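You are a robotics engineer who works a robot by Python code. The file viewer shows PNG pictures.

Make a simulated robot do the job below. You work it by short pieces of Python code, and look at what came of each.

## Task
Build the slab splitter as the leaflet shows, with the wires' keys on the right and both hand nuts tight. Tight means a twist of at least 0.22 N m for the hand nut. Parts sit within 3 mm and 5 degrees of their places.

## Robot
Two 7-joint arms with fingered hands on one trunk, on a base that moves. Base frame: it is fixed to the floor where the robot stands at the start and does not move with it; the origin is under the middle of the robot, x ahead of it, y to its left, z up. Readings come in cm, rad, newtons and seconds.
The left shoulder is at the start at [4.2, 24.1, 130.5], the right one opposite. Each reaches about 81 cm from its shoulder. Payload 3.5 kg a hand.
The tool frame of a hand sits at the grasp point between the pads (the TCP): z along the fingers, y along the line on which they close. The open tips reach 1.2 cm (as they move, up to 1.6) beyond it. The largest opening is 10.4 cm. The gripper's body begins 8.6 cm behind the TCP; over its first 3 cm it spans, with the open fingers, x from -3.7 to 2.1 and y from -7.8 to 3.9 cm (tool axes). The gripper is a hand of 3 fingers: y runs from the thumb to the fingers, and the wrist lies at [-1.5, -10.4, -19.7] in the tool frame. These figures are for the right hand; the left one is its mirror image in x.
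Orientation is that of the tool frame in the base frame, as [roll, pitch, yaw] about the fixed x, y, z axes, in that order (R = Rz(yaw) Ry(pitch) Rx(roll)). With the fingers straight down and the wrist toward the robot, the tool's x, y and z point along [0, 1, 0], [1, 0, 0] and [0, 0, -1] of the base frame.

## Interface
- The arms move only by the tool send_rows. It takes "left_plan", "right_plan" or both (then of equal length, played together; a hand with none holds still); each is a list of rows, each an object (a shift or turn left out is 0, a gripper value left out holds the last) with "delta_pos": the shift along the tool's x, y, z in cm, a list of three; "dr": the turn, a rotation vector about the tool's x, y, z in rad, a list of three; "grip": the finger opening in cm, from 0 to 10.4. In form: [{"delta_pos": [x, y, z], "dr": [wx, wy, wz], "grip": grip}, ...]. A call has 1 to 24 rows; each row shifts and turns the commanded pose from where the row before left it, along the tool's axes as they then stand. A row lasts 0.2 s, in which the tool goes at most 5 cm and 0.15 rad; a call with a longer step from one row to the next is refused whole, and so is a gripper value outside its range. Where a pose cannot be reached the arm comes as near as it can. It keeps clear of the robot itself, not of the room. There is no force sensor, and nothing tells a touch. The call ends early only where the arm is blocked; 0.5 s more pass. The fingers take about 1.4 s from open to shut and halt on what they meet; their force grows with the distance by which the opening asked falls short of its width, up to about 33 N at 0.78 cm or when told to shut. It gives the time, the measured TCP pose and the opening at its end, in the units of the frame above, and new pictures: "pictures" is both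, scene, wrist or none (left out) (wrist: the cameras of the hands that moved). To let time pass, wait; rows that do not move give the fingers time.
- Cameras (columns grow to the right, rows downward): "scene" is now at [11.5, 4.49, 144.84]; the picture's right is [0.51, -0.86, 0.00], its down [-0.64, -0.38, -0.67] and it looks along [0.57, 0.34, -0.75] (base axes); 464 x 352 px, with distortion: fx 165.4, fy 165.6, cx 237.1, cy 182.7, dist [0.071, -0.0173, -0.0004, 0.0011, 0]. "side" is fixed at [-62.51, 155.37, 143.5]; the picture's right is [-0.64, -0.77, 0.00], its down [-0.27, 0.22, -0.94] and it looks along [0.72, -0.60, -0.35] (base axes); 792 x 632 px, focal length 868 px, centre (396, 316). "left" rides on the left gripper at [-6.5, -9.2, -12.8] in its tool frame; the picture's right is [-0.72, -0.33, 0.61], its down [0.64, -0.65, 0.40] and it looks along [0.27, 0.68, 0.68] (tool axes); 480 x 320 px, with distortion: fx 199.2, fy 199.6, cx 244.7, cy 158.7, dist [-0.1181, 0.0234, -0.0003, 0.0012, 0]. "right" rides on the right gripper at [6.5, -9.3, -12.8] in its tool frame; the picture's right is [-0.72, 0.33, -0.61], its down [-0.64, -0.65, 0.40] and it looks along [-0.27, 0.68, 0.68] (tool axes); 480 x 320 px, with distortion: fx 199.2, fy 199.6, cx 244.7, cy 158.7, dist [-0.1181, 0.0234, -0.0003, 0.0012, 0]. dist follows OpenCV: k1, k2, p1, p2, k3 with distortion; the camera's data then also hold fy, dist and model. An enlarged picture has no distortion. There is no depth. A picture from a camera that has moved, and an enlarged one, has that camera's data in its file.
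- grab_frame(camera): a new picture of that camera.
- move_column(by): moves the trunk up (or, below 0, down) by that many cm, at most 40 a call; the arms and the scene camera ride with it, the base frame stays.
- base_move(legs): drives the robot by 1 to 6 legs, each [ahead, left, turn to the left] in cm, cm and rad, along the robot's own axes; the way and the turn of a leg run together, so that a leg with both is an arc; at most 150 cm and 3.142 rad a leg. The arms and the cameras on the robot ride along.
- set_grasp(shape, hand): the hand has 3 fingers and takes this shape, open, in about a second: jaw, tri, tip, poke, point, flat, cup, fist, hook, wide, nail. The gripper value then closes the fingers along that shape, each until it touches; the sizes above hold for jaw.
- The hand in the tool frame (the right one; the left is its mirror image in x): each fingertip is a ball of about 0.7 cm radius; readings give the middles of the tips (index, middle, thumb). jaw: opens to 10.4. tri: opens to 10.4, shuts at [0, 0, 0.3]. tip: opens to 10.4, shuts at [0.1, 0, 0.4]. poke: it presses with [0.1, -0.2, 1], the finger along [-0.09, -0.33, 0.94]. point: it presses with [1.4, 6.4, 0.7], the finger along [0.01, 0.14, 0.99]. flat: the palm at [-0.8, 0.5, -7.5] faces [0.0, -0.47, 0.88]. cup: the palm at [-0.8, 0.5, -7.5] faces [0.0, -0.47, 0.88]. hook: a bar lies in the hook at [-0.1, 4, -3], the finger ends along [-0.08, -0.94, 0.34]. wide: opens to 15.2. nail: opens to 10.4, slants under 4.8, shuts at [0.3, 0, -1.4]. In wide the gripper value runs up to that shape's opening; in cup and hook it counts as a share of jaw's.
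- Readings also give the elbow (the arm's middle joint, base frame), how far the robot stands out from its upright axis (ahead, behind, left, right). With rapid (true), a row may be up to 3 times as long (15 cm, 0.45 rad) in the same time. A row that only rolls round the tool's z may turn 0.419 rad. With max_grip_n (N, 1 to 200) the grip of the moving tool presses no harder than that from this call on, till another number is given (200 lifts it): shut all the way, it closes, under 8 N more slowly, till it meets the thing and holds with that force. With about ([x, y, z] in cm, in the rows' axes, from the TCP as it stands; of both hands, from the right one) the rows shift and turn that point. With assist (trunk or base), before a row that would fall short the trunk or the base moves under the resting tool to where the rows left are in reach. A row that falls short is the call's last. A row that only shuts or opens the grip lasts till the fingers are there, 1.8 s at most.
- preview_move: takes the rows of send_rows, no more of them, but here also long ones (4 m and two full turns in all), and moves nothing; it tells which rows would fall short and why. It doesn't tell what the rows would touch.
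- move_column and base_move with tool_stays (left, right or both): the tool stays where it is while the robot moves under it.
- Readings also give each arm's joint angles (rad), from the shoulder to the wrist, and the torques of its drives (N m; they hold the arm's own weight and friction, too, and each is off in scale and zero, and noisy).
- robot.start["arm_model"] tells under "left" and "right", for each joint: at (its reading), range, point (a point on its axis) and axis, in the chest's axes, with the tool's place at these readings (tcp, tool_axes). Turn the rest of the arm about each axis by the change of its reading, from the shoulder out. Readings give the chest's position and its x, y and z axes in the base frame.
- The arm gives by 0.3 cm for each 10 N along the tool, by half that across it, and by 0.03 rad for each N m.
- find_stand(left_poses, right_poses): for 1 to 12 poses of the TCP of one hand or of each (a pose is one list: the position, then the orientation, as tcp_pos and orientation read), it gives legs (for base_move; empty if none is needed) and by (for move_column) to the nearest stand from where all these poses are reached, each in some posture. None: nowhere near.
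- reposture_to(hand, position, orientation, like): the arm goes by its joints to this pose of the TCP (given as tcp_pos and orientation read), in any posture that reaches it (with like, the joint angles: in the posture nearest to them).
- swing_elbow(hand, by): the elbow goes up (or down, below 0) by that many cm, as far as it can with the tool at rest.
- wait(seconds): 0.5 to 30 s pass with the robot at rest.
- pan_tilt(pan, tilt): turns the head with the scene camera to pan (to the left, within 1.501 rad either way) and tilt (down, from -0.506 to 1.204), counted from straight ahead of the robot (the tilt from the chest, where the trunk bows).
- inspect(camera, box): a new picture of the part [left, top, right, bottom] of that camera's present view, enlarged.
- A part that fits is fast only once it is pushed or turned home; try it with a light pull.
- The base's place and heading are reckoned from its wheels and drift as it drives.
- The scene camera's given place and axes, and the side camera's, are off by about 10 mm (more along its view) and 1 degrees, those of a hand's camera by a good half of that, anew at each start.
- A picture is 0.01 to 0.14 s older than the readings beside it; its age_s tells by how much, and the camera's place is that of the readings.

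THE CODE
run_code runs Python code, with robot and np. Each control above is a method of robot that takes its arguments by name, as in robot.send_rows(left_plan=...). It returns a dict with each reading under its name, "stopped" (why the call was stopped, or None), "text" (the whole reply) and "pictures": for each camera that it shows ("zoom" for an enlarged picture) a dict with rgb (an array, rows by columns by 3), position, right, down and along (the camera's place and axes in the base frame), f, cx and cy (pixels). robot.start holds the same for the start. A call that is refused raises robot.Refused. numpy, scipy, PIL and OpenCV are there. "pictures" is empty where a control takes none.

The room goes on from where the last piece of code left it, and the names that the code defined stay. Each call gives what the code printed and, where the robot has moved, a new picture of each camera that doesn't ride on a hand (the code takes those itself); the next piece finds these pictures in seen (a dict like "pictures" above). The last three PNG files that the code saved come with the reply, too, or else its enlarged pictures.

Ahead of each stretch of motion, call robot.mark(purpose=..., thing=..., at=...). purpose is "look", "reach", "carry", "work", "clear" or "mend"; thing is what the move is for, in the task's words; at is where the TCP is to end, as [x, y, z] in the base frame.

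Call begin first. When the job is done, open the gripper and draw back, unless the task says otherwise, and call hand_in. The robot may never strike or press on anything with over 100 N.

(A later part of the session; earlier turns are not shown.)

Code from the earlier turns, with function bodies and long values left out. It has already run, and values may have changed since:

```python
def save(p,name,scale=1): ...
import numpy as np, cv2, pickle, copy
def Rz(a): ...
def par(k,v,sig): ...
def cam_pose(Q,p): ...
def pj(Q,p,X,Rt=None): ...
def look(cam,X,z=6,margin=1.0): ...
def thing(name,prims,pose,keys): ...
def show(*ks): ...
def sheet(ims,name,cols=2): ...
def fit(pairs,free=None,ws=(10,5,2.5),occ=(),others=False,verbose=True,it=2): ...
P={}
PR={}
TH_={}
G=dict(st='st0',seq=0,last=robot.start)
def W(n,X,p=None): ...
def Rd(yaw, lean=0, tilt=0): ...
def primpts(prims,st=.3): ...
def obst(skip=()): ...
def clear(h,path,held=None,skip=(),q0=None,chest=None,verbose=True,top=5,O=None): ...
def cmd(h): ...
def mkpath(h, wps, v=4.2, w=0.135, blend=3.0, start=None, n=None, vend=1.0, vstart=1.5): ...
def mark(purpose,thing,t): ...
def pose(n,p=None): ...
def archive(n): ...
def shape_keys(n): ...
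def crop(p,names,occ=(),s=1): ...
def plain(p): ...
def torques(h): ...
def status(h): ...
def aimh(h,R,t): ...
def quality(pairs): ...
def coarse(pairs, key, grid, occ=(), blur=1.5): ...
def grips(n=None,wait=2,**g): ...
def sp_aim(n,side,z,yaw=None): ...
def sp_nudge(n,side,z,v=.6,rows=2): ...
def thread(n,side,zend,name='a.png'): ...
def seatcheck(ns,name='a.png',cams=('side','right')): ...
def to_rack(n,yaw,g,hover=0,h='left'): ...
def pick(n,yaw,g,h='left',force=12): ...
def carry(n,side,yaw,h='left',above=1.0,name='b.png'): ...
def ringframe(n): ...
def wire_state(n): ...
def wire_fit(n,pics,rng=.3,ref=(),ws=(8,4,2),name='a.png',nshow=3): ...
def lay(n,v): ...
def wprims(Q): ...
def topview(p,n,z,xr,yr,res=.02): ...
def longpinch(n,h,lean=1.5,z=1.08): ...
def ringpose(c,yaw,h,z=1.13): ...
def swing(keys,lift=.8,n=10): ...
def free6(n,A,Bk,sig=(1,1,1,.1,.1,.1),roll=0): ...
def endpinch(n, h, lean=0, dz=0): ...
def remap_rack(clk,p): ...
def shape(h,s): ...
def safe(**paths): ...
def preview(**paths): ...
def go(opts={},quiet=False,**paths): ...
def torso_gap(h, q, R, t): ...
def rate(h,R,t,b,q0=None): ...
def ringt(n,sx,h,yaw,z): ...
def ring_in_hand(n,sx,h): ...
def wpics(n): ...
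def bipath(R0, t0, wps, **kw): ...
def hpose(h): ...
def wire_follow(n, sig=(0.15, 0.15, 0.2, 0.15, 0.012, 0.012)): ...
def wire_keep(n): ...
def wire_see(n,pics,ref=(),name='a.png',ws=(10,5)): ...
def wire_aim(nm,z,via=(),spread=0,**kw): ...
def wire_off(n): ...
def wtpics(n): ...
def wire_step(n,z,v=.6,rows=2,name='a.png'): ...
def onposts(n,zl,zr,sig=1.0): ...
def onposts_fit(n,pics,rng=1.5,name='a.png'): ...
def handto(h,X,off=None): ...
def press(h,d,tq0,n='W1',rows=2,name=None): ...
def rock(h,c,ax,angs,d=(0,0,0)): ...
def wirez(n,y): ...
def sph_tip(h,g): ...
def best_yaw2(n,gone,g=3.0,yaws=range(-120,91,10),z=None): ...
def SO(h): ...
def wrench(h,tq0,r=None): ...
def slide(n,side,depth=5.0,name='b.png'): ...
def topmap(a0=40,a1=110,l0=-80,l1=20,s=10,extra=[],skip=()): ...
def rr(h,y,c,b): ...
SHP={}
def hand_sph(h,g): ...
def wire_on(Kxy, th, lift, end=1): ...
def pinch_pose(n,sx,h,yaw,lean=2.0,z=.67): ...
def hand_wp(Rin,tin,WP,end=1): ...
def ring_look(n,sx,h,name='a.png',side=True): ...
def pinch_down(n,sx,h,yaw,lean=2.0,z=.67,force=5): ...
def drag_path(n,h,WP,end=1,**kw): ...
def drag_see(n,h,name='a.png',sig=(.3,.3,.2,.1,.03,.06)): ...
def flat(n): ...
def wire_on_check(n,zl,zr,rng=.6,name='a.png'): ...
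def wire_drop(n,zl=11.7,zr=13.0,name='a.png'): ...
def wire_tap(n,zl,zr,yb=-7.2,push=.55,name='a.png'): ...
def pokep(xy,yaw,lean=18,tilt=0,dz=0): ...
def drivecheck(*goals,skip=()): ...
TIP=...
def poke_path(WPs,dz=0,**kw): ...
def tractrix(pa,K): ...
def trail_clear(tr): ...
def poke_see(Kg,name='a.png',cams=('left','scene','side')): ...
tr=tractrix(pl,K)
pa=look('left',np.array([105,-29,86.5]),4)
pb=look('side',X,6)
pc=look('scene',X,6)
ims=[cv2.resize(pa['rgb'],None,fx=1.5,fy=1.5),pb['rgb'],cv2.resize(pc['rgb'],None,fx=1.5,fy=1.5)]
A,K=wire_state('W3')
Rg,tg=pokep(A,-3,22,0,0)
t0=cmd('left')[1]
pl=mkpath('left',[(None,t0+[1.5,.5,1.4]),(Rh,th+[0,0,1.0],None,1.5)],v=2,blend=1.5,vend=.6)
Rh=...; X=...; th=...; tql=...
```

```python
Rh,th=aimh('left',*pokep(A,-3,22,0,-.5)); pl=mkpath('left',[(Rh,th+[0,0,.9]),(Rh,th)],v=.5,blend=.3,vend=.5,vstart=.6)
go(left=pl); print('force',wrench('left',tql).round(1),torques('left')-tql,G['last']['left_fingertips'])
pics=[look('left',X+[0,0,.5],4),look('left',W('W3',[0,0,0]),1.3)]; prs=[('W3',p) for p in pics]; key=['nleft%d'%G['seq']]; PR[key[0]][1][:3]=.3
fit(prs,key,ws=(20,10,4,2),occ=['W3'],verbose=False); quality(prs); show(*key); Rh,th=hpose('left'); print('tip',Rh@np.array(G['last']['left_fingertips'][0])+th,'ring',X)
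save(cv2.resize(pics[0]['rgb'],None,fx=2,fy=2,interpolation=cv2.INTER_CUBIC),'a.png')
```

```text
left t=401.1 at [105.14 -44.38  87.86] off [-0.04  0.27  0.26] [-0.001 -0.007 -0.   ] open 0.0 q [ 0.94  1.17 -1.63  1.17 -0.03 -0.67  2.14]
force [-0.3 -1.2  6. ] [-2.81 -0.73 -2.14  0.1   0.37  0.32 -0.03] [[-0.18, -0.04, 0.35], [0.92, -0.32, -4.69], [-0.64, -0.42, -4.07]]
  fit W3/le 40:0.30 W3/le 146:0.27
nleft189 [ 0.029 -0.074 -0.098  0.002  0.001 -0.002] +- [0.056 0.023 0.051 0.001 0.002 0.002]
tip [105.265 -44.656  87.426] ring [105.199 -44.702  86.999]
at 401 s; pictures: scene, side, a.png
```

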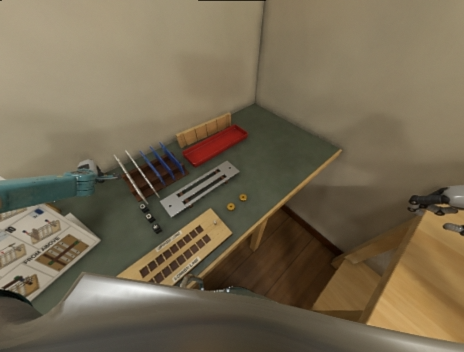

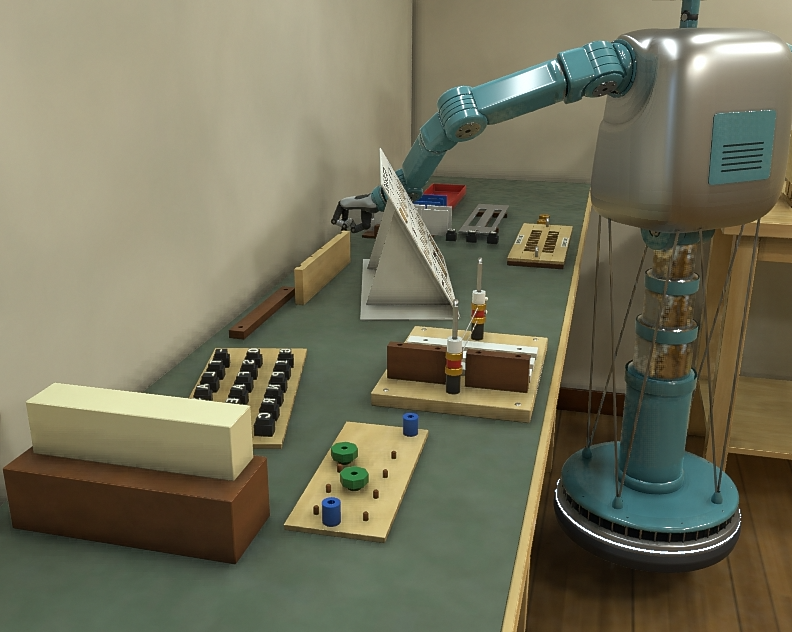

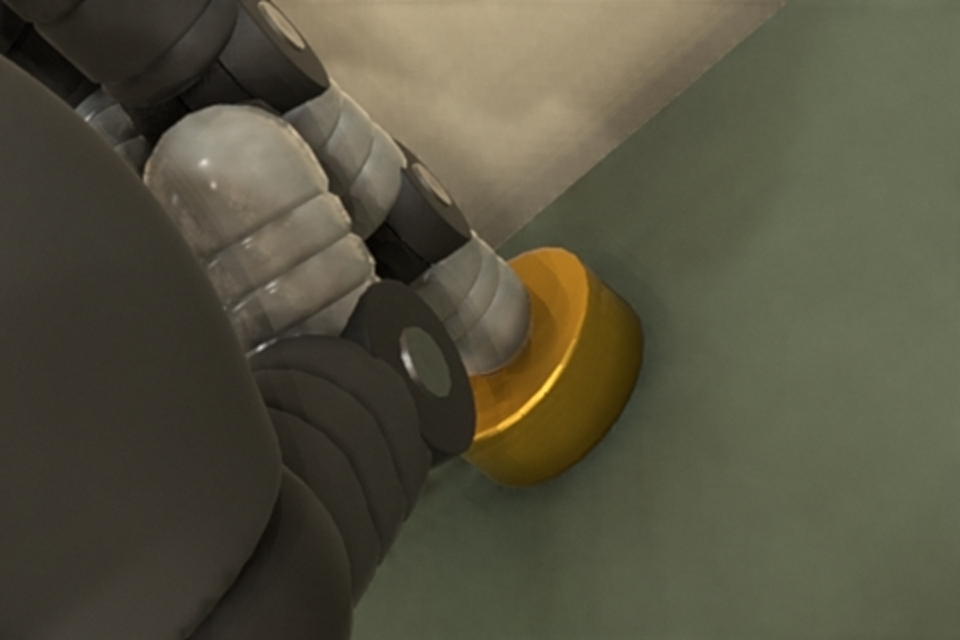

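```python
import inspect as _i, os
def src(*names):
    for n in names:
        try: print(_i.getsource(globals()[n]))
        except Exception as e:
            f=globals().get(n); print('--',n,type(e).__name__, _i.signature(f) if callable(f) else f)
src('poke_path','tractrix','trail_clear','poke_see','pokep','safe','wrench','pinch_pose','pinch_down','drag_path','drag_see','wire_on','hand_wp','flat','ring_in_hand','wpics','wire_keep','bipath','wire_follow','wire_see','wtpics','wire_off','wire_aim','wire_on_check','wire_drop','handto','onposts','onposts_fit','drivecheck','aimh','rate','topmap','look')
print(os.listdir('.'))
```

```text
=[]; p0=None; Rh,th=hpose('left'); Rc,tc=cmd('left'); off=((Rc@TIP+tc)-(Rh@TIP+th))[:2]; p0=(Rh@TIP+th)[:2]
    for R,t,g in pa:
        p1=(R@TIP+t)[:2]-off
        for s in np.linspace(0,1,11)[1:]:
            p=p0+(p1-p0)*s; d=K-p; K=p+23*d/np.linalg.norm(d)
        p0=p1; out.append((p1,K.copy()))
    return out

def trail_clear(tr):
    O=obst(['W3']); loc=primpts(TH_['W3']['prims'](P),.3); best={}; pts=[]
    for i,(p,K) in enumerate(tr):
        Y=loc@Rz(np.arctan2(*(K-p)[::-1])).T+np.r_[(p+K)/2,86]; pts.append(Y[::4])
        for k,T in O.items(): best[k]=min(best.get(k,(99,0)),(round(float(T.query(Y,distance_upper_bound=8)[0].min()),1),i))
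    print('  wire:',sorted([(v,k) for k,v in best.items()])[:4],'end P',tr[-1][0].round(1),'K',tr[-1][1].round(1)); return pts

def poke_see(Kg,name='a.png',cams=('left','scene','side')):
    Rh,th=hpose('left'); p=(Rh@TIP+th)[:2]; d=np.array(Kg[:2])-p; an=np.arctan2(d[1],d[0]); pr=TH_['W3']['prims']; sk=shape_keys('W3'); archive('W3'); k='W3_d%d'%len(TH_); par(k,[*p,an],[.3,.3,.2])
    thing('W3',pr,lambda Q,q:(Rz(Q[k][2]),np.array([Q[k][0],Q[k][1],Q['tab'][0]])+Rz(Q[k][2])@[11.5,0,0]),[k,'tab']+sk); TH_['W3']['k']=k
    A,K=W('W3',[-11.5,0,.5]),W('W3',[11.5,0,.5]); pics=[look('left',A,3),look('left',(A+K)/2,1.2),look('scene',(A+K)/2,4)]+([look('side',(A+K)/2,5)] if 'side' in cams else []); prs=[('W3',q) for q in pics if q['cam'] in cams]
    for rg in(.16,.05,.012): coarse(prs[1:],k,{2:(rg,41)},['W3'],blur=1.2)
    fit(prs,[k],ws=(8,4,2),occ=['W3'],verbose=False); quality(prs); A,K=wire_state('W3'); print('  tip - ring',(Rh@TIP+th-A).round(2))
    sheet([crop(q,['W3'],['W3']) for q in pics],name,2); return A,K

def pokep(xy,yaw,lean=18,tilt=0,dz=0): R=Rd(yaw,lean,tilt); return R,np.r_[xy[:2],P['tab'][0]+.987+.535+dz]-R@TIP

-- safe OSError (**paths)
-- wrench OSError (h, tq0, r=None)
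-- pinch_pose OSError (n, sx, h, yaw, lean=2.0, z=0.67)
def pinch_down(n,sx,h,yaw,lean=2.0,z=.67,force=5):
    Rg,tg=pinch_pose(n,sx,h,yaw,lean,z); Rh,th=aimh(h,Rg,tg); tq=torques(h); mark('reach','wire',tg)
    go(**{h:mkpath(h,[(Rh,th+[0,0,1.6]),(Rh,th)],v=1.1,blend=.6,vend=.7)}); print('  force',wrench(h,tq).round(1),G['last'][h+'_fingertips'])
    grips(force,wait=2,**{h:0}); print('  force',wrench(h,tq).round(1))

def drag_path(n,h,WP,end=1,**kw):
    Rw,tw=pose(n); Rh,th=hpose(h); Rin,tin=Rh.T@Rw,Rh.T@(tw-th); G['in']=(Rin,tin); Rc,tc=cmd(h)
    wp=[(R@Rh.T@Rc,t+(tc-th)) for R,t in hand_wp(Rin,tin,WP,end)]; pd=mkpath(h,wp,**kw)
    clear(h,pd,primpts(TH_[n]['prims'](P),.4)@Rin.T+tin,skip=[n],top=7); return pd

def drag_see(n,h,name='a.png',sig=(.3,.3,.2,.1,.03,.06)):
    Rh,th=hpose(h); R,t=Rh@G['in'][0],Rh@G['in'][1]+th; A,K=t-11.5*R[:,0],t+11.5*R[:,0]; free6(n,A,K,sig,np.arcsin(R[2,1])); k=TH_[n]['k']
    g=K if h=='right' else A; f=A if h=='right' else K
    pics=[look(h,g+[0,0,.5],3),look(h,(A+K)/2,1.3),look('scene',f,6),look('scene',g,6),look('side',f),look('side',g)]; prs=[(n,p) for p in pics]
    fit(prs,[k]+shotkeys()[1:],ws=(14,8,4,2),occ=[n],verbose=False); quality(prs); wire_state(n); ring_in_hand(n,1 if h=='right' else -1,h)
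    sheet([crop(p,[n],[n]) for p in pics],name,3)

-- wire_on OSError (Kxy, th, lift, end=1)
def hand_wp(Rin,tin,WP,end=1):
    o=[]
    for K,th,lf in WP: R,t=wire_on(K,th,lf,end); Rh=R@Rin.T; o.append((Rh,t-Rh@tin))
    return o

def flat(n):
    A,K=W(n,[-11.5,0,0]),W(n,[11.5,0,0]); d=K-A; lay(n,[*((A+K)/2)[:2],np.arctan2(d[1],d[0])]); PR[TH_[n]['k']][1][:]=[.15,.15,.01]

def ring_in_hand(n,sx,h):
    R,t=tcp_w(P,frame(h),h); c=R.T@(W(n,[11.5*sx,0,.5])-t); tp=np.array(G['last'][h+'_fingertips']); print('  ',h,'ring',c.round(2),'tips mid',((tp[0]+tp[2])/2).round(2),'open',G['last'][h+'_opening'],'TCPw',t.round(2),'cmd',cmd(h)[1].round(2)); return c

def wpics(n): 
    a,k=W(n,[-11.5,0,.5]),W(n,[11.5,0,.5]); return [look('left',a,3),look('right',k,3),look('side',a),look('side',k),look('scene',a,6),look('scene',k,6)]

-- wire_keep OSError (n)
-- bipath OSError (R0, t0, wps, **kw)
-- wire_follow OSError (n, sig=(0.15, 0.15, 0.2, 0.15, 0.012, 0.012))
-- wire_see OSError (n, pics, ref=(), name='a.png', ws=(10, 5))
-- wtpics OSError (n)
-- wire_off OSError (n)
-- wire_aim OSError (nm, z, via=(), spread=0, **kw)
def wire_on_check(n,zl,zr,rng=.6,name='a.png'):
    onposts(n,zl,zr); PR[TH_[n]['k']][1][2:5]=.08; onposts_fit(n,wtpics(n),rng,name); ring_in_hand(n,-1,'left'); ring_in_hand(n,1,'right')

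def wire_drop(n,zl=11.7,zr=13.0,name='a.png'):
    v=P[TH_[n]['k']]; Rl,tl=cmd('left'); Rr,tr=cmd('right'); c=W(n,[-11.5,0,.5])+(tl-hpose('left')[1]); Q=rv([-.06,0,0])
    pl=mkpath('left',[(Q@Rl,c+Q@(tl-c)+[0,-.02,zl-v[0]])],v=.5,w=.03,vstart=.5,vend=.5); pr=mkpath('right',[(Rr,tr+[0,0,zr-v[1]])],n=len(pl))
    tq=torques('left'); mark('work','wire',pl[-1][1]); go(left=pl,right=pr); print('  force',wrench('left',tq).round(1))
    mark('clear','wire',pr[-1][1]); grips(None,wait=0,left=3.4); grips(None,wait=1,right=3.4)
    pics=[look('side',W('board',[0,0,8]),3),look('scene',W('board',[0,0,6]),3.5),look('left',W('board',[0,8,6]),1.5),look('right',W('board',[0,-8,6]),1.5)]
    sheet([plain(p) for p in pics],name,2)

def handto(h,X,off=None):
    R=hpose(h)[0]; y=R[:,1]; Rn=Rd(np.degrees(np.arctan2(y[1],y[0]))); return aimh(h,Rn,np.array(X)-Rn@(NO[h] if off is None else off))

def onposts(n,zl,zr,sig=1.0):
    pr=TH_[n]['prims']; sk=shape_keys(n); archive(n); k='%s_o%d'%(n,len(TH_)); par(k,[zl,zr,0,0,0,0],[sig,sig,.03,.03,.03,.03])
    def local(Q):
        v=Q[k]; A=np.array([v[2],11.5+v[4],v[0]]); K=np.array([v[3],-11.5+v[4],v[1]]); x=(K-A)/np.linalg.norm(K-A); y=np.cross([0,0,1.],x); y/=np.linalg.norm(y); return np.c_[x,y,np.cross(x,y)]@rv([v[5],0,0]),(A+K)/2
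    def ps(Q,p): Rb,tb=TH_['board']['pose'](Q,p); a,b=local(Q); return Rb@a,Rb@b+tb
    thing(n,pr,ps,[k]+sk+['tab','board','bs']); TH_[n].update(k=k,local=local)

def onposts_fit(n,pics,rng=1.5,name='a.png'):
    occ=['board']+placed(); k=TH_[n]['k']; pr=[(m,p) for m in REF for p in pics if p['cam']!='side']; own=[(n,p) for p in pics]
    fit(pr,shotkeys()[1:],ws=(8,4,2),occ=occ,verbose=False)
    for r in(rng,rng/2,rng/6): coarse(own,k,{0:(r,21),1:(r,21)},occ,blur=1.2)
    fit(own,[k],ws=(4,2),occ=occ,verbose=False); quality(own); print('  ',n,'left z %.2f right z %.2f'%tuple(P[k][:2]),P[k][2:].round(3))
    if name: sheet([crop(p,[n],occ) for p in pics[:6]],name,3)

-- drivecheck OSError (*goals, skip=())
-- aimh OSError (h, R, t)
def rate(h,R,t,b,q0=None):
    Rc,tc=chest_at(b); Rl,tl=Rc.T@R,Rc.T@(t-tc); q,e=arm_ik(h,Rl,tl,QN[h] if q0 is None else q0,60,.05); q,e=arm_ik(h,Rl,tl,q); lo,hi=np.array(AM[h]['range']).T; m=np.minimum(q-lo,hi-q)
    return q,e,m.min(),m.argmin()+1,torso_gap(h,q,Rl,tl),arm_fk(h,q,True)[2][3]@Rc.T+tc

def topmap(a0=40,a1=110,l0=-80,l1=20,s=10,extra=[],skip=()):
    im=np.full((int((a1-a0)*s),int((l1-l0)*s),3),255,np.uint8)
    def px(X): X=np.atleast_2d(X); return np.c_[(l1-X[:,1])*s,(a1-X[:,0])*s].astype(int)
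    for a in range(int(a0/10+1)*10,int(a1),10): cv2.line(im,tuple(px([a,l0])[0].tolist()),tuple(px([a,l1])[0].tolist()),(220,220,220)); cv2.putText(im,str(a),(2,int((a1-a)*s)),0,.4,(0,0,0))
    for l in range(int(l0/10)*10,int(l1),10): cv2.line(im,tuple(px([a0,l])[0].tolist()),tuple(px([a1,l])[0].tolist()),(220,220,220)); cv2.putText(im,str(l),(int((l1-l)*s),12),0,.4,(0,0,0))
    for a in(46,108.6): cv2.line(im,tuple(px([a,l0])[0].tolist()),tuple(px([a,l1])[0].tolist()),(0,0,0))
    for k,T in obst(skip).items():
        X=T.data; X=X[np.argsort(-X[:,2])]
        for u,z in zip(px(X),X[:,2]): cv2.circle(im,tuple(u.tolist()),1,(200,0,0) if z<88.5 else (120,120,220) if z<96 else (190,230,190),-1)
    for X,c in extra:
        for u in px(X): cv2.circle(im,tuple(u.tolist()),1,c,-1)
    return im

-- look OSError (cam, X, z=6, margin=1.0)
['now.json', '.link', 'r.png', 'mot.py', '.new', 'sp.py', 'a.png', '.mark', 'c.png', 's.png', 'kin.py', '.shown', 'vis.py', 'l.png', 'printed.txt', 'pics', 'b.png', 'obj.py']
at 401 s; pictures: none, as the robot has not moved
```

```python
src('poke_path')
print(A,K)
Rh,th=hpose('left'); print(Rh@TIP+th, wrench('left',tql).round(1)); status('left')
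Rc,tc=cmd('left'); print(Rc@TIP+tc)
loc=primpts(TH_['W3']['prims'](P),.3); Rw,tw=pose('W3')
im=topmap(40,112,-70,20,10,extra=[(loc@Rw.T+tw,(0,0,255))],skip=['W3'])
from PIL import Image
Image.fromarray(im).save('b.png')
pics=[look('left',A,4),look('left',(A+K)/2,1.2),look('scene',(A+K)/2,4),look('side',(A+K)/2,5)]
sheet([plain(p) for p in pics],'a.png',2)
print(TH_['W3']['prims'](P))
```

```text
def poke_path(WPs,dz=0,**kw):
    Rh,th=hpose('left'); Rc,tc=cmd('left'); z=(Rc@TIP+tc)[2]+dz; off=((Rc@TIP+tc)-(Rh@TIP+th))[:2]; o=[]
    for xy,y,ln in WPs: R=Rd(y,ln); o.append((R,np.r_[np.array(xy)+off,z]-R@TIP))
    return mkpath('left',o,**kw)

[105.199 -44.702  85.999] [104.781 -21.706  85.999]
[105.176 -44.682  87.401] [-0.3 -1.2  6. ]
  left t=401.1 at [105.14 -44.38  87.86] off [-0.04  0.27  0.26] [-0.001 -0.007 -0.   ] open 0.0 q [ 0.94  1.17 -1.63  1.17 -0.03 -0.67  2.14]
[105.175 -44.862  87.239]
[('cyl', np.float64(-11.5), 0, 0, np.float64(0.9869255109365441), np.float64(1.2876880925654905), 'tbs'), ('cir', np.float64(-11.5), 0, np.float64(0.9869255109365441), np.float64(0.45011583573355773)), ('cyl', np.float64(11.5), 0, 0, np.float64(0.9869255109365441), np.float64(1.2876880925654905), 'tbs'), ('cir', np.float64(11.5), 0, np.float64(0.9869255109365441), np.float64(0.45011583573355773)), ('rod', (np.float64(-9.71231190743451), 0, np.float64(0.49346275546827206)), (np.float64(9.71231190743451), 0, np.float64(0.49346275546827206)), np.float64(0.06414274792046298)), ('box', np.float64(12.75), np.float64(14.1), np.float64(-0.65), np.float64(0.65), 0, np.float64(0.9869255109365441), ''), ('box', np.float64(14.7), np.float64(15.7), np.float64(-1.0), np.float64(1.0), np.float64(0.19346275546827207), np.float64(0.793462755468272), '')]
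at 401 s; pictures: b.png, a.png
```

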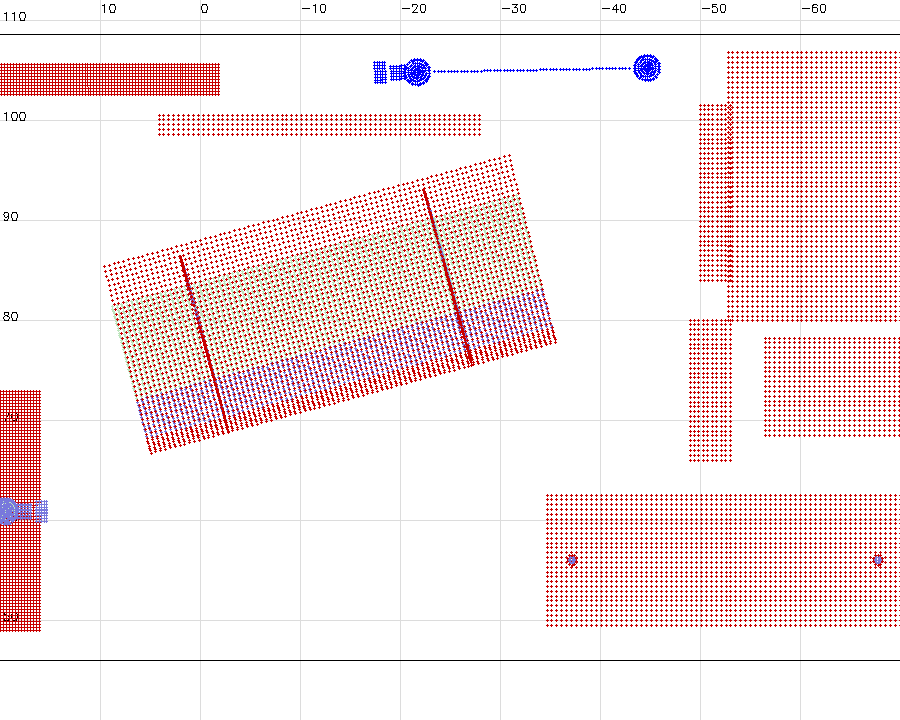

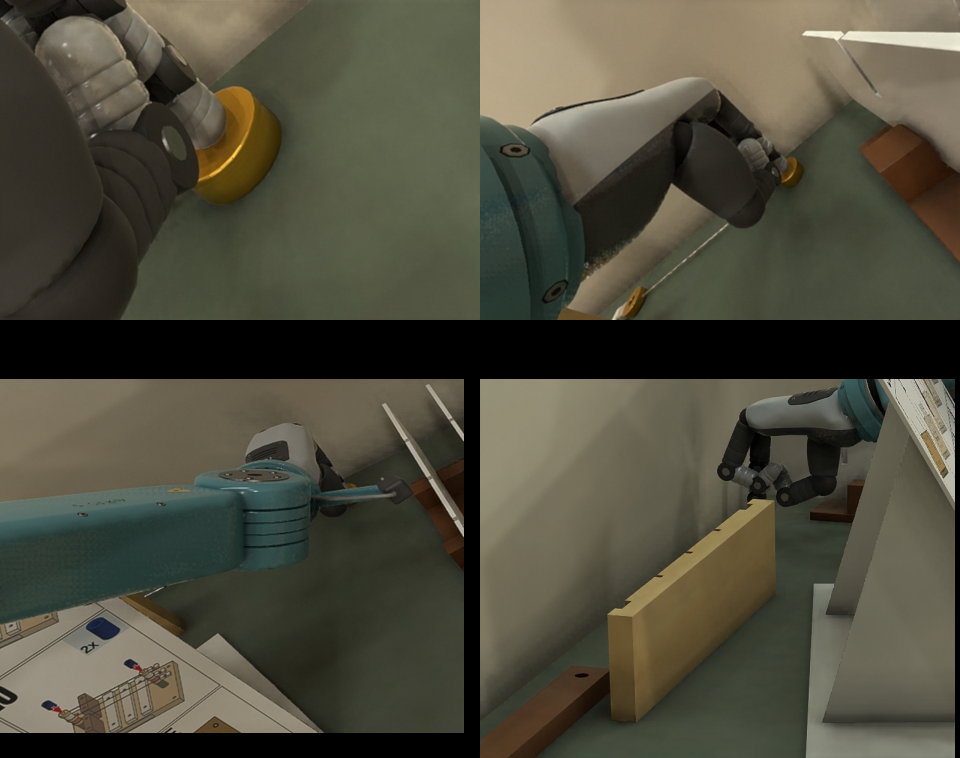

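```python
pl=poke_path([((103.5,-46.8),-9,21),((98,-47.6),-13,19)],dz=-0.1,v=1.2,w=.06,blend=1.5,vstart=.6,vend=.8)
tr=tractrix(pl,K); trail_clear(tr); clear('left',pl,skip=['W3'],top=7)
ok=safe(left=pl); print(ok)
if ok:
    mark('work','wire',pl[-1][1]); go(left=pl); print(wrench('left',tql).round(1))
    A,K=poke_see(tr[-1][1],cams=('left','scene'))
```

```text
wire: [((1.1, 7), 'div'), ((2.6, 7), 'panel'), ((6.2, 7), 'leaflet'), ((99, 0), 'B1')] end P [ 98.  -47.6] K [104.4 -25.5]
left rows 8 ik err 0.00 limit (0.93, 7) q [ 0.55  1.25 -1.17  1.48 -0.08 -0.72  1.93] elbow [ 71. -24. 120.] | [('table', 0.5, 'index', 7), ('div', 0.8, 'camera', 1), ('div', 1.2, 'index', 7), ('wall', 1.3, 'middle', 0), ('leaflet', 2.8, 'forearm', 0), ('wall', 2.8, 'palm', 0), ('type', 6.3, 'camera', 7)]
True
  left t=403.1 at [ 98.01 -47.34  87.34] off [-0.05  0.24 -0.16] [-0.001 -0.     0.   ] open 0.0 q [ 0.9   1.28 -1.62  1.49 -0.1  -0.74  2.11]
[ 6.5 -3.1 -5.2]
  fit W3/le 18:1.30 W3/le 103:0.89 W3/sc 42:1.11
  W3 plain [ 97.91 -47.52  86.  ] keyed [104.19 -25.4   86.  ] pitch 0.0 roll 0.0 yaw 74.2 k [ 97.913 -47.522   1.294]
  tip - ring [ 0.04 -0.02  0.98]
at 403 s; pictures: scene, side, a.png
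```

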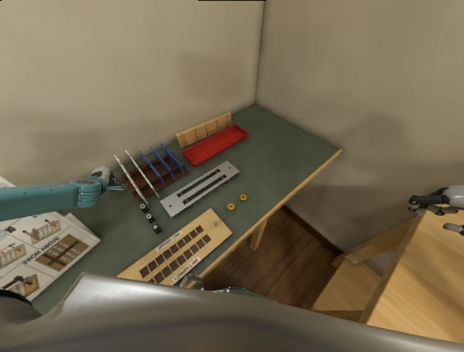

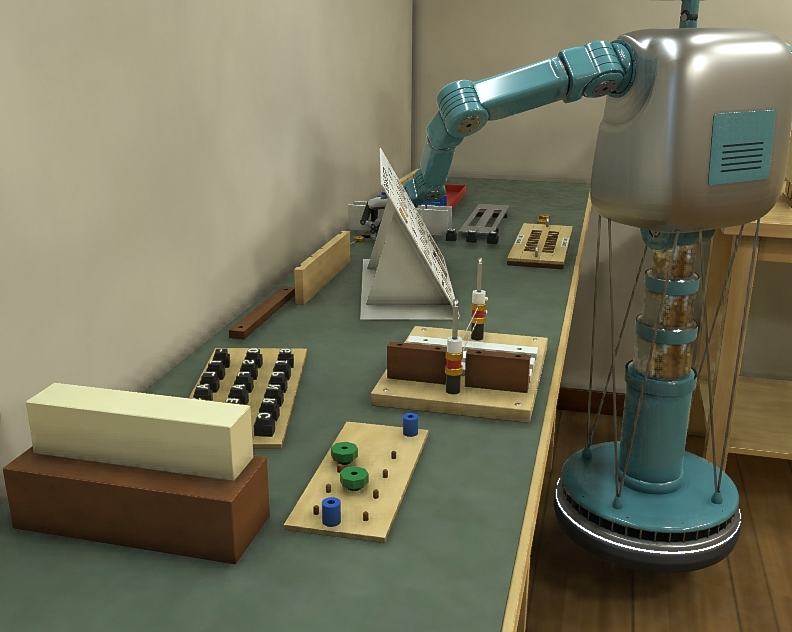

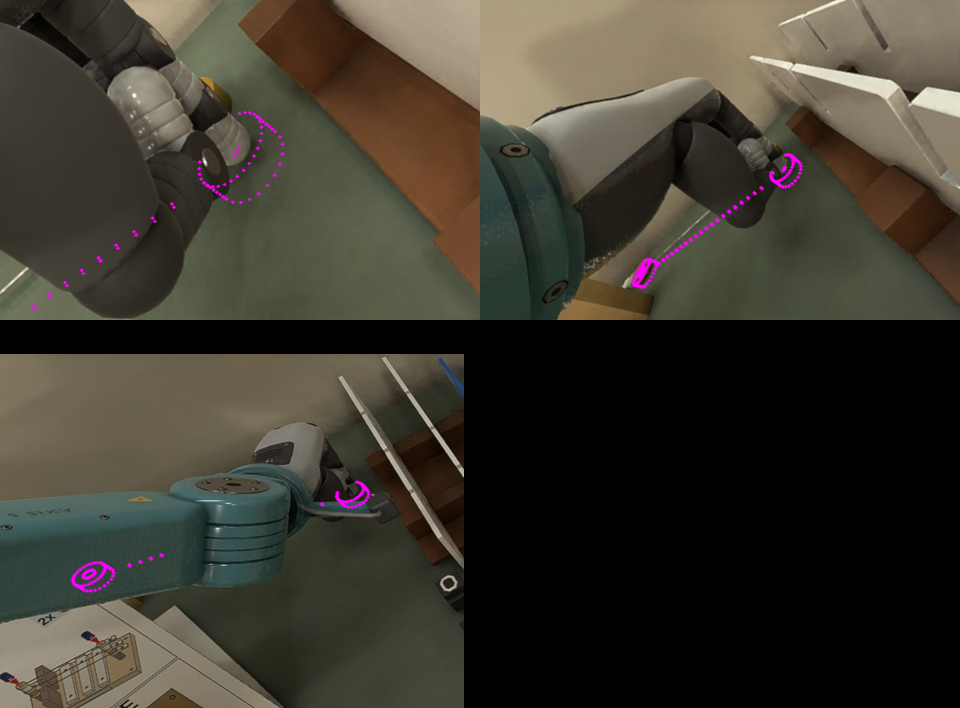

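```python
pics=[look('left',[103,-46,86.5],4),look('left',[104,-24,86.5],4),look('side',[103,-44,86.5],6),look('scene',[103,-44,86.5],6)]
A0=np.array([105.2,-44.7]);K0=np.array([104.78,-21.7])
k=TH_['W3']['k']; P[k][:]=[*A0,np.arctan2(*(K0-A0)[::-1])]
sheet([plain(p) for p in pics],'a.png',2); sheet([crop(p,['W3'],['W3']) for p in pics],'b.png',2)
print(G['last']['left_fingertips'])
```

```text
[[-0.18, -0.04, 0.35], [0.92, -0.32, -4.69], [-0.64, -0.42, -4.07]]
at 403 s; pictures: a.png, b.png
```

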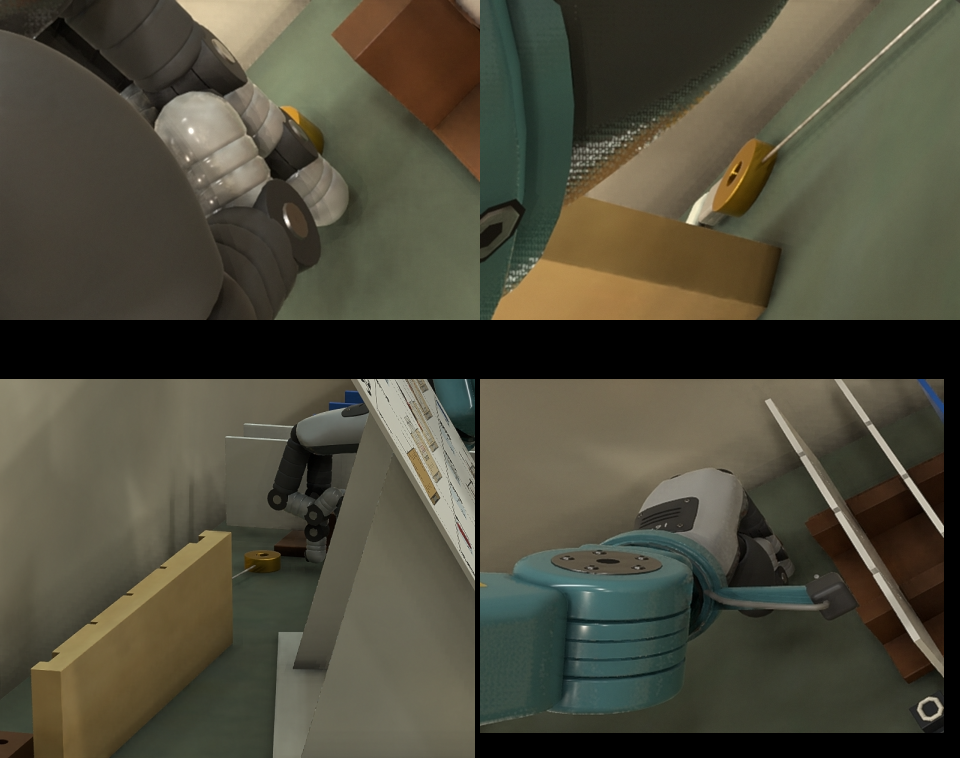

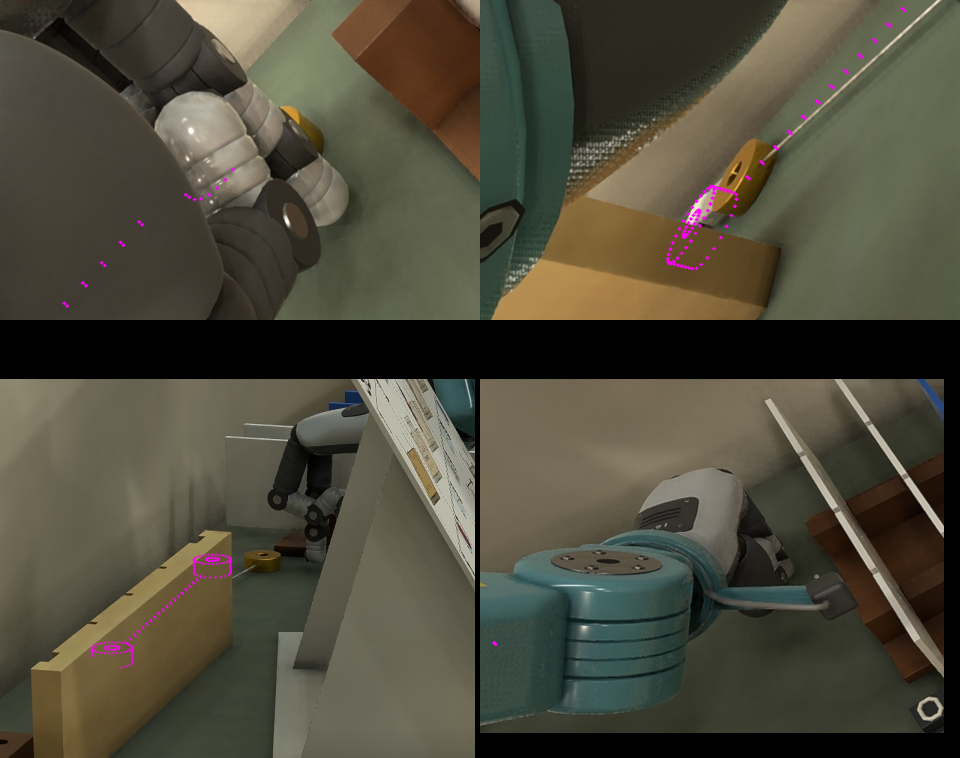

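```python
P[k][:]=[101.7,-47.0,np.arctan2(22.8,3.0)]; PR[k][0][:]=P[k]; PR[k][1][:]=[2,2,.2]
prs=[('W3',p) for p in pics[:3]]
for r in (1.5,.6,.2): coarse(prs,k,{0:(r,13),1:(r,13),2:(r/20,9)},['W3'],blur=1.2)
fit(prs,[k],ws=(8,4,2),occ=['W3'],verbose=False); quality(prs); A,K=wire_state('W3')
sheet([crop(p,['W3'],['W3']) for p in pics],'b.png',2)
print(hpose('left')[0]@TIP+hpose('left')[1])
```

```text
fit W3/le 13:0.21 W3/le 95:0.39 W3/si 80:1.11
  W3 plain [102.22 -47.2   86.  ] keyed [105.05 -24.37  86.  ] pitch 0.0 roll 0.0 yaw 82.9 k [102.223 -47.2     1.448]
[ 97.953 -47.545  86.98 ]
at 403 s; pictures: b.png
```

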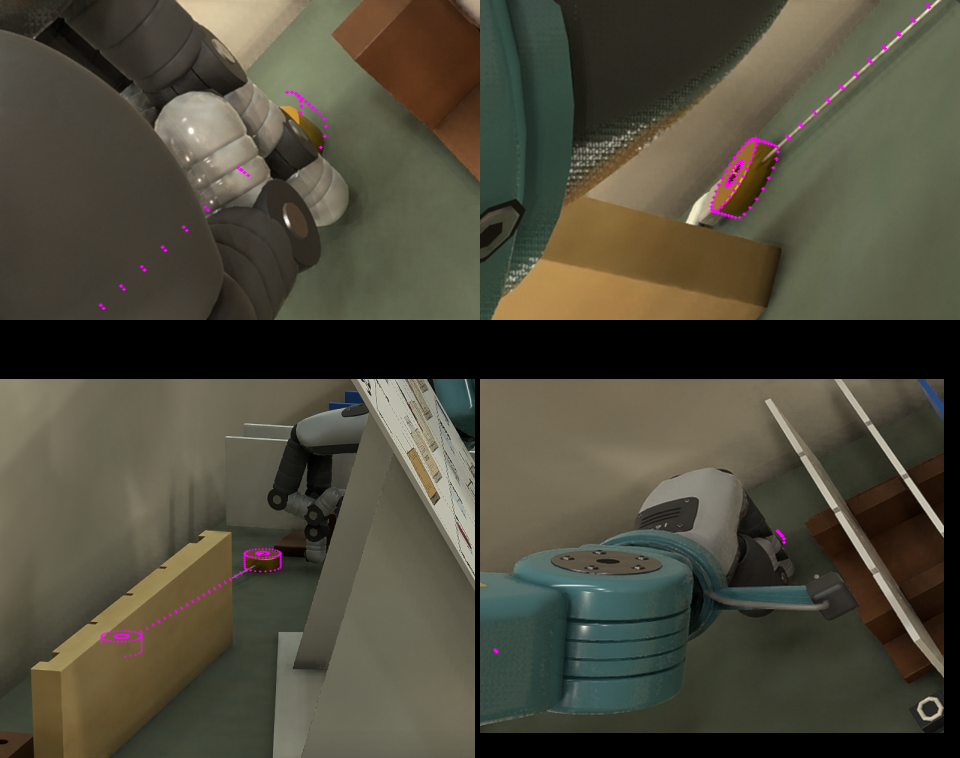

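```python
print(SHP if 'SHP' in globals() else None, G.get('shape'), [k for k in G])
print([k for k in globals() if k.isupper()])
import dis
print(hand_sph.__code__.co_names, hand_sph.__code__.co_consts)
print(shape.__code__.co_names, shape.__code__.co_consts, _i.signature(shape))
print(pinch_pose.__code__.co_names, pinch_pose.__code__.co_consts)
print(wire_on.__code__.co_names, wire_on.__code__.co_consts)
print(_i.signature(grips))
```

```text
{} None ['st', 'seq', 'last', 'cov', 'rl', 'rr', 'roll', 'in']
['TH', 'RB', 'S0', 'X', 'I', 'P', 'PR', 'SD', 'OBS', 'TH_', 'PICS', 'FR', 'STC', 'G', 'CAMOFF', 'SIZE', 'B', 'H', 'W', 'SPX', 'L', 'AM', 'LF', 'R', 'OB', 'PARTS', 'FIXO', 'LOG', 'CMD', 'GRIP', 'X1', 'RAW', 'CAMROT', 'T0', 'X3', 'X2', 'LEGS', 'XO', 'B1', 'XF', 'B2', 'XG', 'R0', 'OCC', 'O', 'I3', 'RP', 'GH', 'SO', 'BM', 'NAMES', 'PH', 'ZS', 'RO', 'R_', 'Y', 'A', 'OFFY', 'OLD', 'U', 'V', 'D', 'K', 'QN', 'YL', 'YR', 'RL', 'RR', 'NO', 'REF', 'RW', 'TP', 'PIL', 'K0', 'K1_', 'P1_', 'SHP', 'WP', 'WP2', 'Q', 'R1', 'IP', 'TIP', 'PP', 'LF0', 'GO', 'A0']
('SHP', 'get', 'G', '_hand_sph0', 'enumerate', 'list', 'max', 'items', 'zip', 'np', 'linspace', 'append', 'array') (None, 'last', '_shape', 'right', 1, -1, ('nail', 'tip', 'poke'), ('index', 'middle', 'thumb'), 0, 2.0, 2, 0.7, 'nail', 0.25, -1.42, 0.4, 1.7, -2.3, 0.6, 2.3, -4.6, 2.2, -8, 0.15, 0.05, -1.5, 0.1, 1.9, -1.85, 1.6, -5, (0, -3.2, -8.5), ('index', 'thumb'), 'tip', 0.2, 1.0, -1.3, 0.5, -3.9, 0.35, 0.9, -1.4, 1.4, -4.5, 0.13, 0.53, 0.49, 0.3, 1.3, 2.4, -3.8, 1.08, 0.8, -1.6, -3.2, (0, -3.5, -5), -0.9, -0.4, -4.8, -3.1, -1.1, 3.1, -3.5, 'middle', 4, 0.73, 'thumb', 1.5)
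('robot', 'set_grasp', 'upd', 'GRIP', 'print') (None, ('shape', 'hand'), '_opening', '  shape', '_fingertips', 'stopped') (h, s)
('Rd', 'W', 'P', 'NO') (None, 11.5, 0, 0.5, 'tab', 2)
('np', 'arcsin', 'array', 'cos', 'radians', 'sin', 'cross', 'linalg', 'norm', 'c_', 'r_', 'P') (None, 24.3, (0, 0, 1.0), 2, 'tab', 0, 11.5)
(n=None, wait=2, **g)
at 403 s; pictures: none, as the robot has not moved
```

```python
flat('W3'); wire_state('W3')
SHP['left']='nail'
for yaw in (-65,-55,-45,-35,-25,-10,10,25,40):
    Rg,tg=pinch_pose('W3',-1,'left',yaw,2,.67); print(yaw,end=' '); clear('left',[(Rg,tg,3.4)],skip=['W3'],top=5)
SHP.clear()
```

```text
W3 plain [102.22 -47.2   86.  ] keyed [105.05 -24.37  86.  ] pitch 0.0 roll 0.0 yaw 82.9 k [103.637 -35.787   1.448]
-65 left rows 1 ik err 1.55 limit (0.12, 4) q [ 0.99  0.84 -1.68  0.15 -0.21  0.87  1.61] elbow [ 72. -37. 117.] | [('leaflet', -0.2, 'forearm', 0), ('table', -0.1, 'thumb', 0), ('div', 0.3, 'index', 0), ('div', 1.9, 'palm', 0), ('wall', 2.4, 'palm', 0)]
-55 left rows 1 ik err 0.00 limit (0.36, 4) q [ 1.07  0.93 -1.94  0.4  -0.03  0.63  1.75] elbow [ 73. -35. 119.] | [('leaflet', -0.3, 'forearm', 0), ('table', -0.1, 'thumb', 0), ('div', 0.6, 'index', 0), ('div', 2.2, 'palm', 0), ('wall', 2.2, 'palm', 0)]
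-45 left rows 1 ik err 0.00 limit (0.34, 3) q [ 1.24  1.02 -2.22  0.69  0.15  0.35  1.83] elbow [ 74. -33. 122.] | [('table', -0.1, 'thumb', 0), ('leaflet', 0.4, 'forearm', 0), ('div', 1.1, 'index', 0), ('wall', 2.1, 'palm', 0), ('wall', 2.3, 'middle', 0)]
-35 left rows 1 ik err 0.00 limit (0.07, 3) q [ 1.4   1.   -2.49  0.84  0.49  0.16  1.76] elbow [ 75. -34. 124.] | [('table', -0.1, 'thumb', 0), ('leaflet', 1.6, 'forearm', 0), ('div', 1.7, 'index', 0), ('wall', 1.8, 'index', 0), ('wall', 2.1, 'palm', 0)]
-25 left rows 1 ik err 0.00 limit (0.18, 3) q [ 1.4   1.04 -2.39  0.94  1.27 -0.07  1.03] elbow [ 75. -33. 124.] | [('table', -0.1, 'thumb', 0), ('wall', 1.3, 'index', 0), ('wall', 2.1, 'palm', 0), ('div', 2.3, 'index', 0), ('leaflet', 2.6, 'forearm', 0)]
-10 left rows 1 ik err 0.00 limit (0.83, 3) q [ 1.09  1.11 -1.73  1.02  0.82 -0.46  1.31] elbow [ 74. -31. 122.] | [('table', -0.1, 'thumb', 0), ('wall', 0.9, 'index', 0), ('wall', 2.2, 'palm', 0), ('div', 2.4, 'thumb', 0), ('div', 2.4, 'camera', 0)]
10 left rows 1 ik err 0.00 limit (0.98, 4) q [ 1.04  1.04 -1.58  1.01  0.73 -0.77  1.6 ] elbow [ 74. -32. 120.] | [('table', -0.1, 'thumb', 0), ('wall', 0.7, 'index', 0), ('div', 1.1, 'thumb', 0), ('div', 2.3, 'camera', 0), ('wall', 2.4, 'palm', 0)]
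25 left rows 1 ik err 0.00 limit (0.89, 4) q [ 1.04  0.95 -1.52  0.92  0.74 -0.97  1.74] elbow [ 74. -35. 119.] | [('table', -0.1, 'thumb', 0), ('div', 0.2, 'thumb', 0), ('wall', 1.0, 'index', 0), ('div', 2.3, 'camera', 0), ('wall', 2.7, 'palm', 0)]
40 left rows 1 ik err 0.00 limit (0.7, 4) q [ 1.05  0.83 -1.47  0.73  0.79 -1.12  1.83] elbow [ 73. -38. 118.] | [('div', -0.5, 'thumb', 0), ('table', -0.1, 'thumb', 0), ('div', 1.5, 'palm', 0), ('wall', 1.6, 'index', 0), ('wall', 3.1, 'palm', 0)]
at 403 s; pictures: none, as the robot has not moved
```

```python
p=look('left',[108.6,-46,86],2)
X=np.c_[np.full(30,108.6),np.linspace(-60,-25,30),np.full(30,86.0)]
im=plain(p).copy()
for dx,c in((0,(255,0,255)),(-1,(0,255,255))):
    for u in pj(P,p,X+[dx,0,0]) : 
        if np.isfinite(u).all() and abs(u).max()<2000: cv2.circle(im,tuple(np.round(u[:2]).astype(int).tolist()),1,c,-1)
Image.fromarray(im).save('a.png')
def trail(Pw,K0,st=.25):
    from scipy.interpolate import splprep,splev
    Pw=np.array(Pw,float); tck,u=splprep(Pw.T,s=0,k=min(3,len(Pw)-1)); Y=np.array(splev(np.linspace(0,1,400),tck)).T; K=np.array(K0[:2],float); o=[]
    for y in Y: d=K-y[:2]; K=y[:2]+23*d/np.linalg.norm(d); o.append((y[:2],K.copy(),y[2]))
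    return o
A,K=W('W3',[-11.5,0,0]),W('W3',[11.5,0,0])
tr=trail([(*A[:2],.4),(97,-47,.7),(90,-47,.8),(80,-46,1),(70,-42.5,1.8),(62.5,-35,2.6),(57,-26,2),(54.5,-19,.5)],K)
pts=trail_clear([(a,b) for a,b,c in tr[::8]]+[tr[-1][:2]])
for a,b,c in tr[::40]+[tr[-1]]: print(a.round(1),b.round(1),np.degrees(np.arctan2(*(b-a)[::-1])).round(0),c.round(1))
Image.fromarray(topmap(40,112,-70,20,10,extra=[(x,(0,0,255)) for x in pts[::3]+pts[-1:]],skip=['W3'])).save('b.png')
```

```text
wire: [((0.0, 42), 'leaflet'), ((0.1, 34), 'stamp'), ((1.1, 12), 'panel'), ((1.6, 0), 'div')] end P [ 54.5 -19. ] K [ 73.4 -32.2]
[102.2 -47.2] [105.1 -24.4] 83.0 0.4
[ 96.1 -47. ] [104.7 -25.7] 68.0 0.7
[ 89.9 -47. ] [103.2 -28.3] 55.0 0.8
[ 83.7 -46.6] [100.7 -31.1] 42.0 0.9
[ 77.6 -45.5] [ 97.3 -33.6] 31.0 1.1
[ 71.7 -43.5] [ 93.3 -35.5] 20.0 1.6
[ 66.7 -39.9] [ 89.5 -36.5] 9.0 2.2
[ 62.7 -35.2] [ 85.6 -36.6] -4.0 2.6
[ 59.2 -30.1] [ 81.4 -35.9] -15.0 2.5
[ 56.4 -24.6] [ 77.2 -34.4] -25.0 1.8
[ 54.5 -19. ] [ 73.4 -32.2] -35.0 0.5
at 403 s; pictures: a.png, b.png
```

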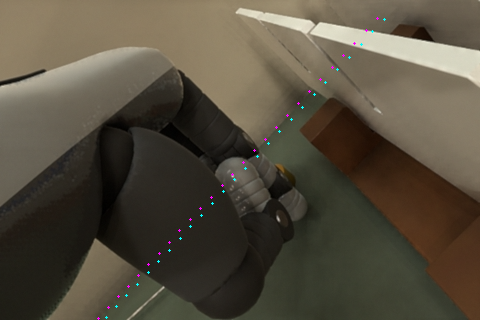

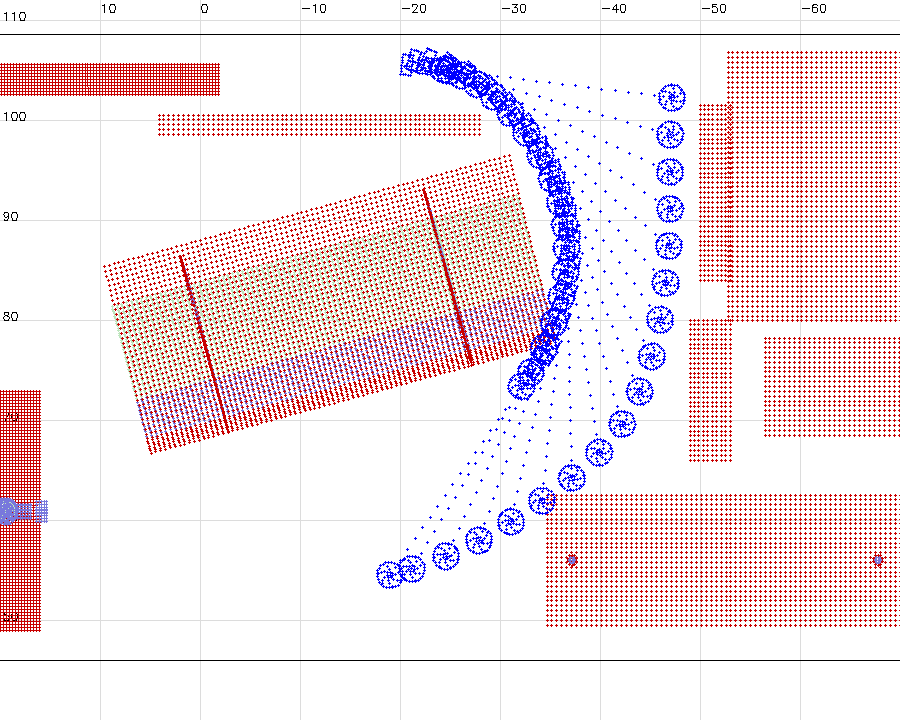

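```python
print(wire_on((102.2,-47.2),83,0,-1), pose('W3'))
print(wire_on((102.2,-47.2),83,2,-1))
SHP['left']='nail'
Rg,tg=pinch_pose('W3',-1,'left',-10,2,.67); Rw,tw=pose('W3'); Rin,tin=Rg.T@Rw,Rg.T@(tw-tg)
WP=[((101.5,-47.1),81,.5),((96,-46.8),68,.7),((89.5,-46.6),52,.8),((82,-46),35,1),((74,-44.5),18,1.3),((68,-40.5),0,1.8),((64,-34.5),-20,2),((61,-28.5),-38,1.4),((59,-23),-53,.3)]
wp=hand_wp(Rin,tin,WP,-1)
q=None
for (R,t),w in zip(wp,WP): print(w,end=' '); q=clear('left',[(R,t,1.9)],primpts(TH_['W3']['prims'](P),.4)@Rin.T+tin,skip=['W3'],top=6,q0=q)
SHP.clear()
```

```text
(array([[ 0.122, -0.993,  0.   ],
       [ 0.993,  0.122,  0.   ],
       [-0.   ,  0.   ,  1.   ]]), array([103.601, -35.786,  85.999])) (array([[ 0.123, -0.992,  0.   ],
       [ 0.992,  0.123,  0.   ],
       [ 0.   ,  0.   ,  1.   ]]), array([103.637, -35.787,  85.999]))
(array([[ 0.121, -0.993,  0.01 ],
       [ 0.989,  0.122,  0.082],
       [-0.082,  0.   ,  0.997]]), array([103.597, -35.824,  87.052]))
((101.5, -47.1), 81, 0.5) left rows 1 ik err 0.00 limit (0.82, 3) q [ 1.1   1.15 -1.74  1.09  0.8  -0.43  1.33] elbow [ 74. -29. 122.] | [('table', -0.0, 'HELD', 0), ('table', 0.4, 'thumb', 0), ('div', 1.6, 'HELD', 0), ('wall', 1.9, 'HELD', 0), ('div', 2.3, 'index', 0), ('wall', 2.4, 'index', 0)]
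((96, -46.8), 68, 0.7) left rows 1 ik err 0.00 limit (0.9, 3) q [ 1.    1.31 -1.67  1.36  0.59 -0.36  1.35] elbow [ 72. -25. 124.] | [('table', -0.0, 'HELD', 0), ('table', 0.6, 'thumb', 0), ('div', 0.8, 'index', 0), ('wall', 1.5, 'HELD', 0), ('div', 1.9, 'HELD', 0), ('leaflet', 2.1, 'wrist', 0)]
((89.5, -46.6), 52, 0.8) left rows 1 ik err 0.00 limit (0.93, 4) q [ 0.87  1.43 -1.61  1.58  0.39 -0.24  1.33] elbow [ 71. -22. 125.] | [('table', -0.0, 'HELD', 0), ('div', 0.2, 'index', 0), ('table', 0.7, 'thumb', 0), ('leaflet', 1.5, 'wrist', 0), ('wall', 1.6, 'HELD', 0), ('panel', 1.9, 'HELD', 0)]
((82, -46), 35, 1) left rows 1 ik err 0.00 limit (0.74, 4) q [ 0.69  1.53 -1.52  1.77  0.03 -0.12  1.46] elbow [ 70. -19. 127.] | [('table', -0.1, 'HELD', 0), ('div', 0.3, 'index', 0), ('table', 0.9, 'thumb', 0), ('type', 2.3, 'HELD', 0), ('type', 2.6, 'index', 0), ('leaflet', 3.0, 'flange', 0)]
((74, -44.5), 18, 1.3) left rows 1 ik err 0.00 limit (0.53, 7) q [ 1.03  1.61 -1.97  1.93 -1.24 -0.04  2.47] elbow [ 69. -18. 129.] | [('table', -0.1, 'HELD', 0), ('type', 0.4, 'index', 0), ('table', 1.2, 'thumb', 0), ('type', 3.2, 'HELD', 0), ('type', 4.3, 'palm', 0), ('leaflet', 4.9, 'HELD', 0)]
((68, -40.5), 0, 1.8) left rows 1 ik err 0.03 limit (0.02, 7) q [-0.91  1.95 -0.46  1.99 -1.83 -0.52  2.98] elbow [ 73. -26. 134.] | [('table', -0.1, 'HELD', 0), ('table', 1.7, 'thumb', 0), ('stamp', 4.2, 'HELD', 0), ('type', 4.3, 'index', 0), ('stamp', 4.8, 'index', 0), ('leaflet', 5.1, 'HELD', 0)]
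((64, -34.5), -20, 2) left rows 1 ik err 0.00 limit (0.08, 7) q [-1.03  2.06 -0.57  1.96 -2.1  -0.69  2.92] elbow [ 74. -29. 134.] | [('table', -0.1, 'HELD', 0), ('stamp', 0.4, 'HELD', 0), ('stamp', 0.6, 'index', 0), ('table', 1.9, 'thumb', 0), ('leaflet', 3.9, 'HELD', 0), ('div', 5.3, 'HELD', 0)]
((61, -28.5), -38, 1.4) left rows 1 ik err 0.00 limit (0.04, 1) q [-1.11  2.04 -0.62  1.92 -2.31 -0.71  2.75] elbow [ 74. -28. 133.] | [('table', -0.1, 'HELD', 0), ('table', 1.3, 'thumb', 0), ('stamp', 2.7, 'middle', 0), ('type', 3.5, 'HELD', 0), ('stamp', 4.0, 'HELD', 0), ('div', 4.5, 'HELD', 0)]
((59, -23), -53, 0.3) left rows 1 ik err 0.00 limit (0.02, 1) q [-1.13  1.94 -0.65  1.86 -2.55 -0.66  2.63] elbow [ 73. -26. 132.] | [('table', -0.0, 'HELD', 0), ('table', 0.3, 'thumb', 0), ('type', 3.7, 'HELD', 0), ('stamp', 4.3, 'HELD', 0), ('table', 5.3, 'palm', 0), ('leaflet', 6.3, 'HELD', 0)]
at 403 s; pictures: none, as the robot has not moved
```

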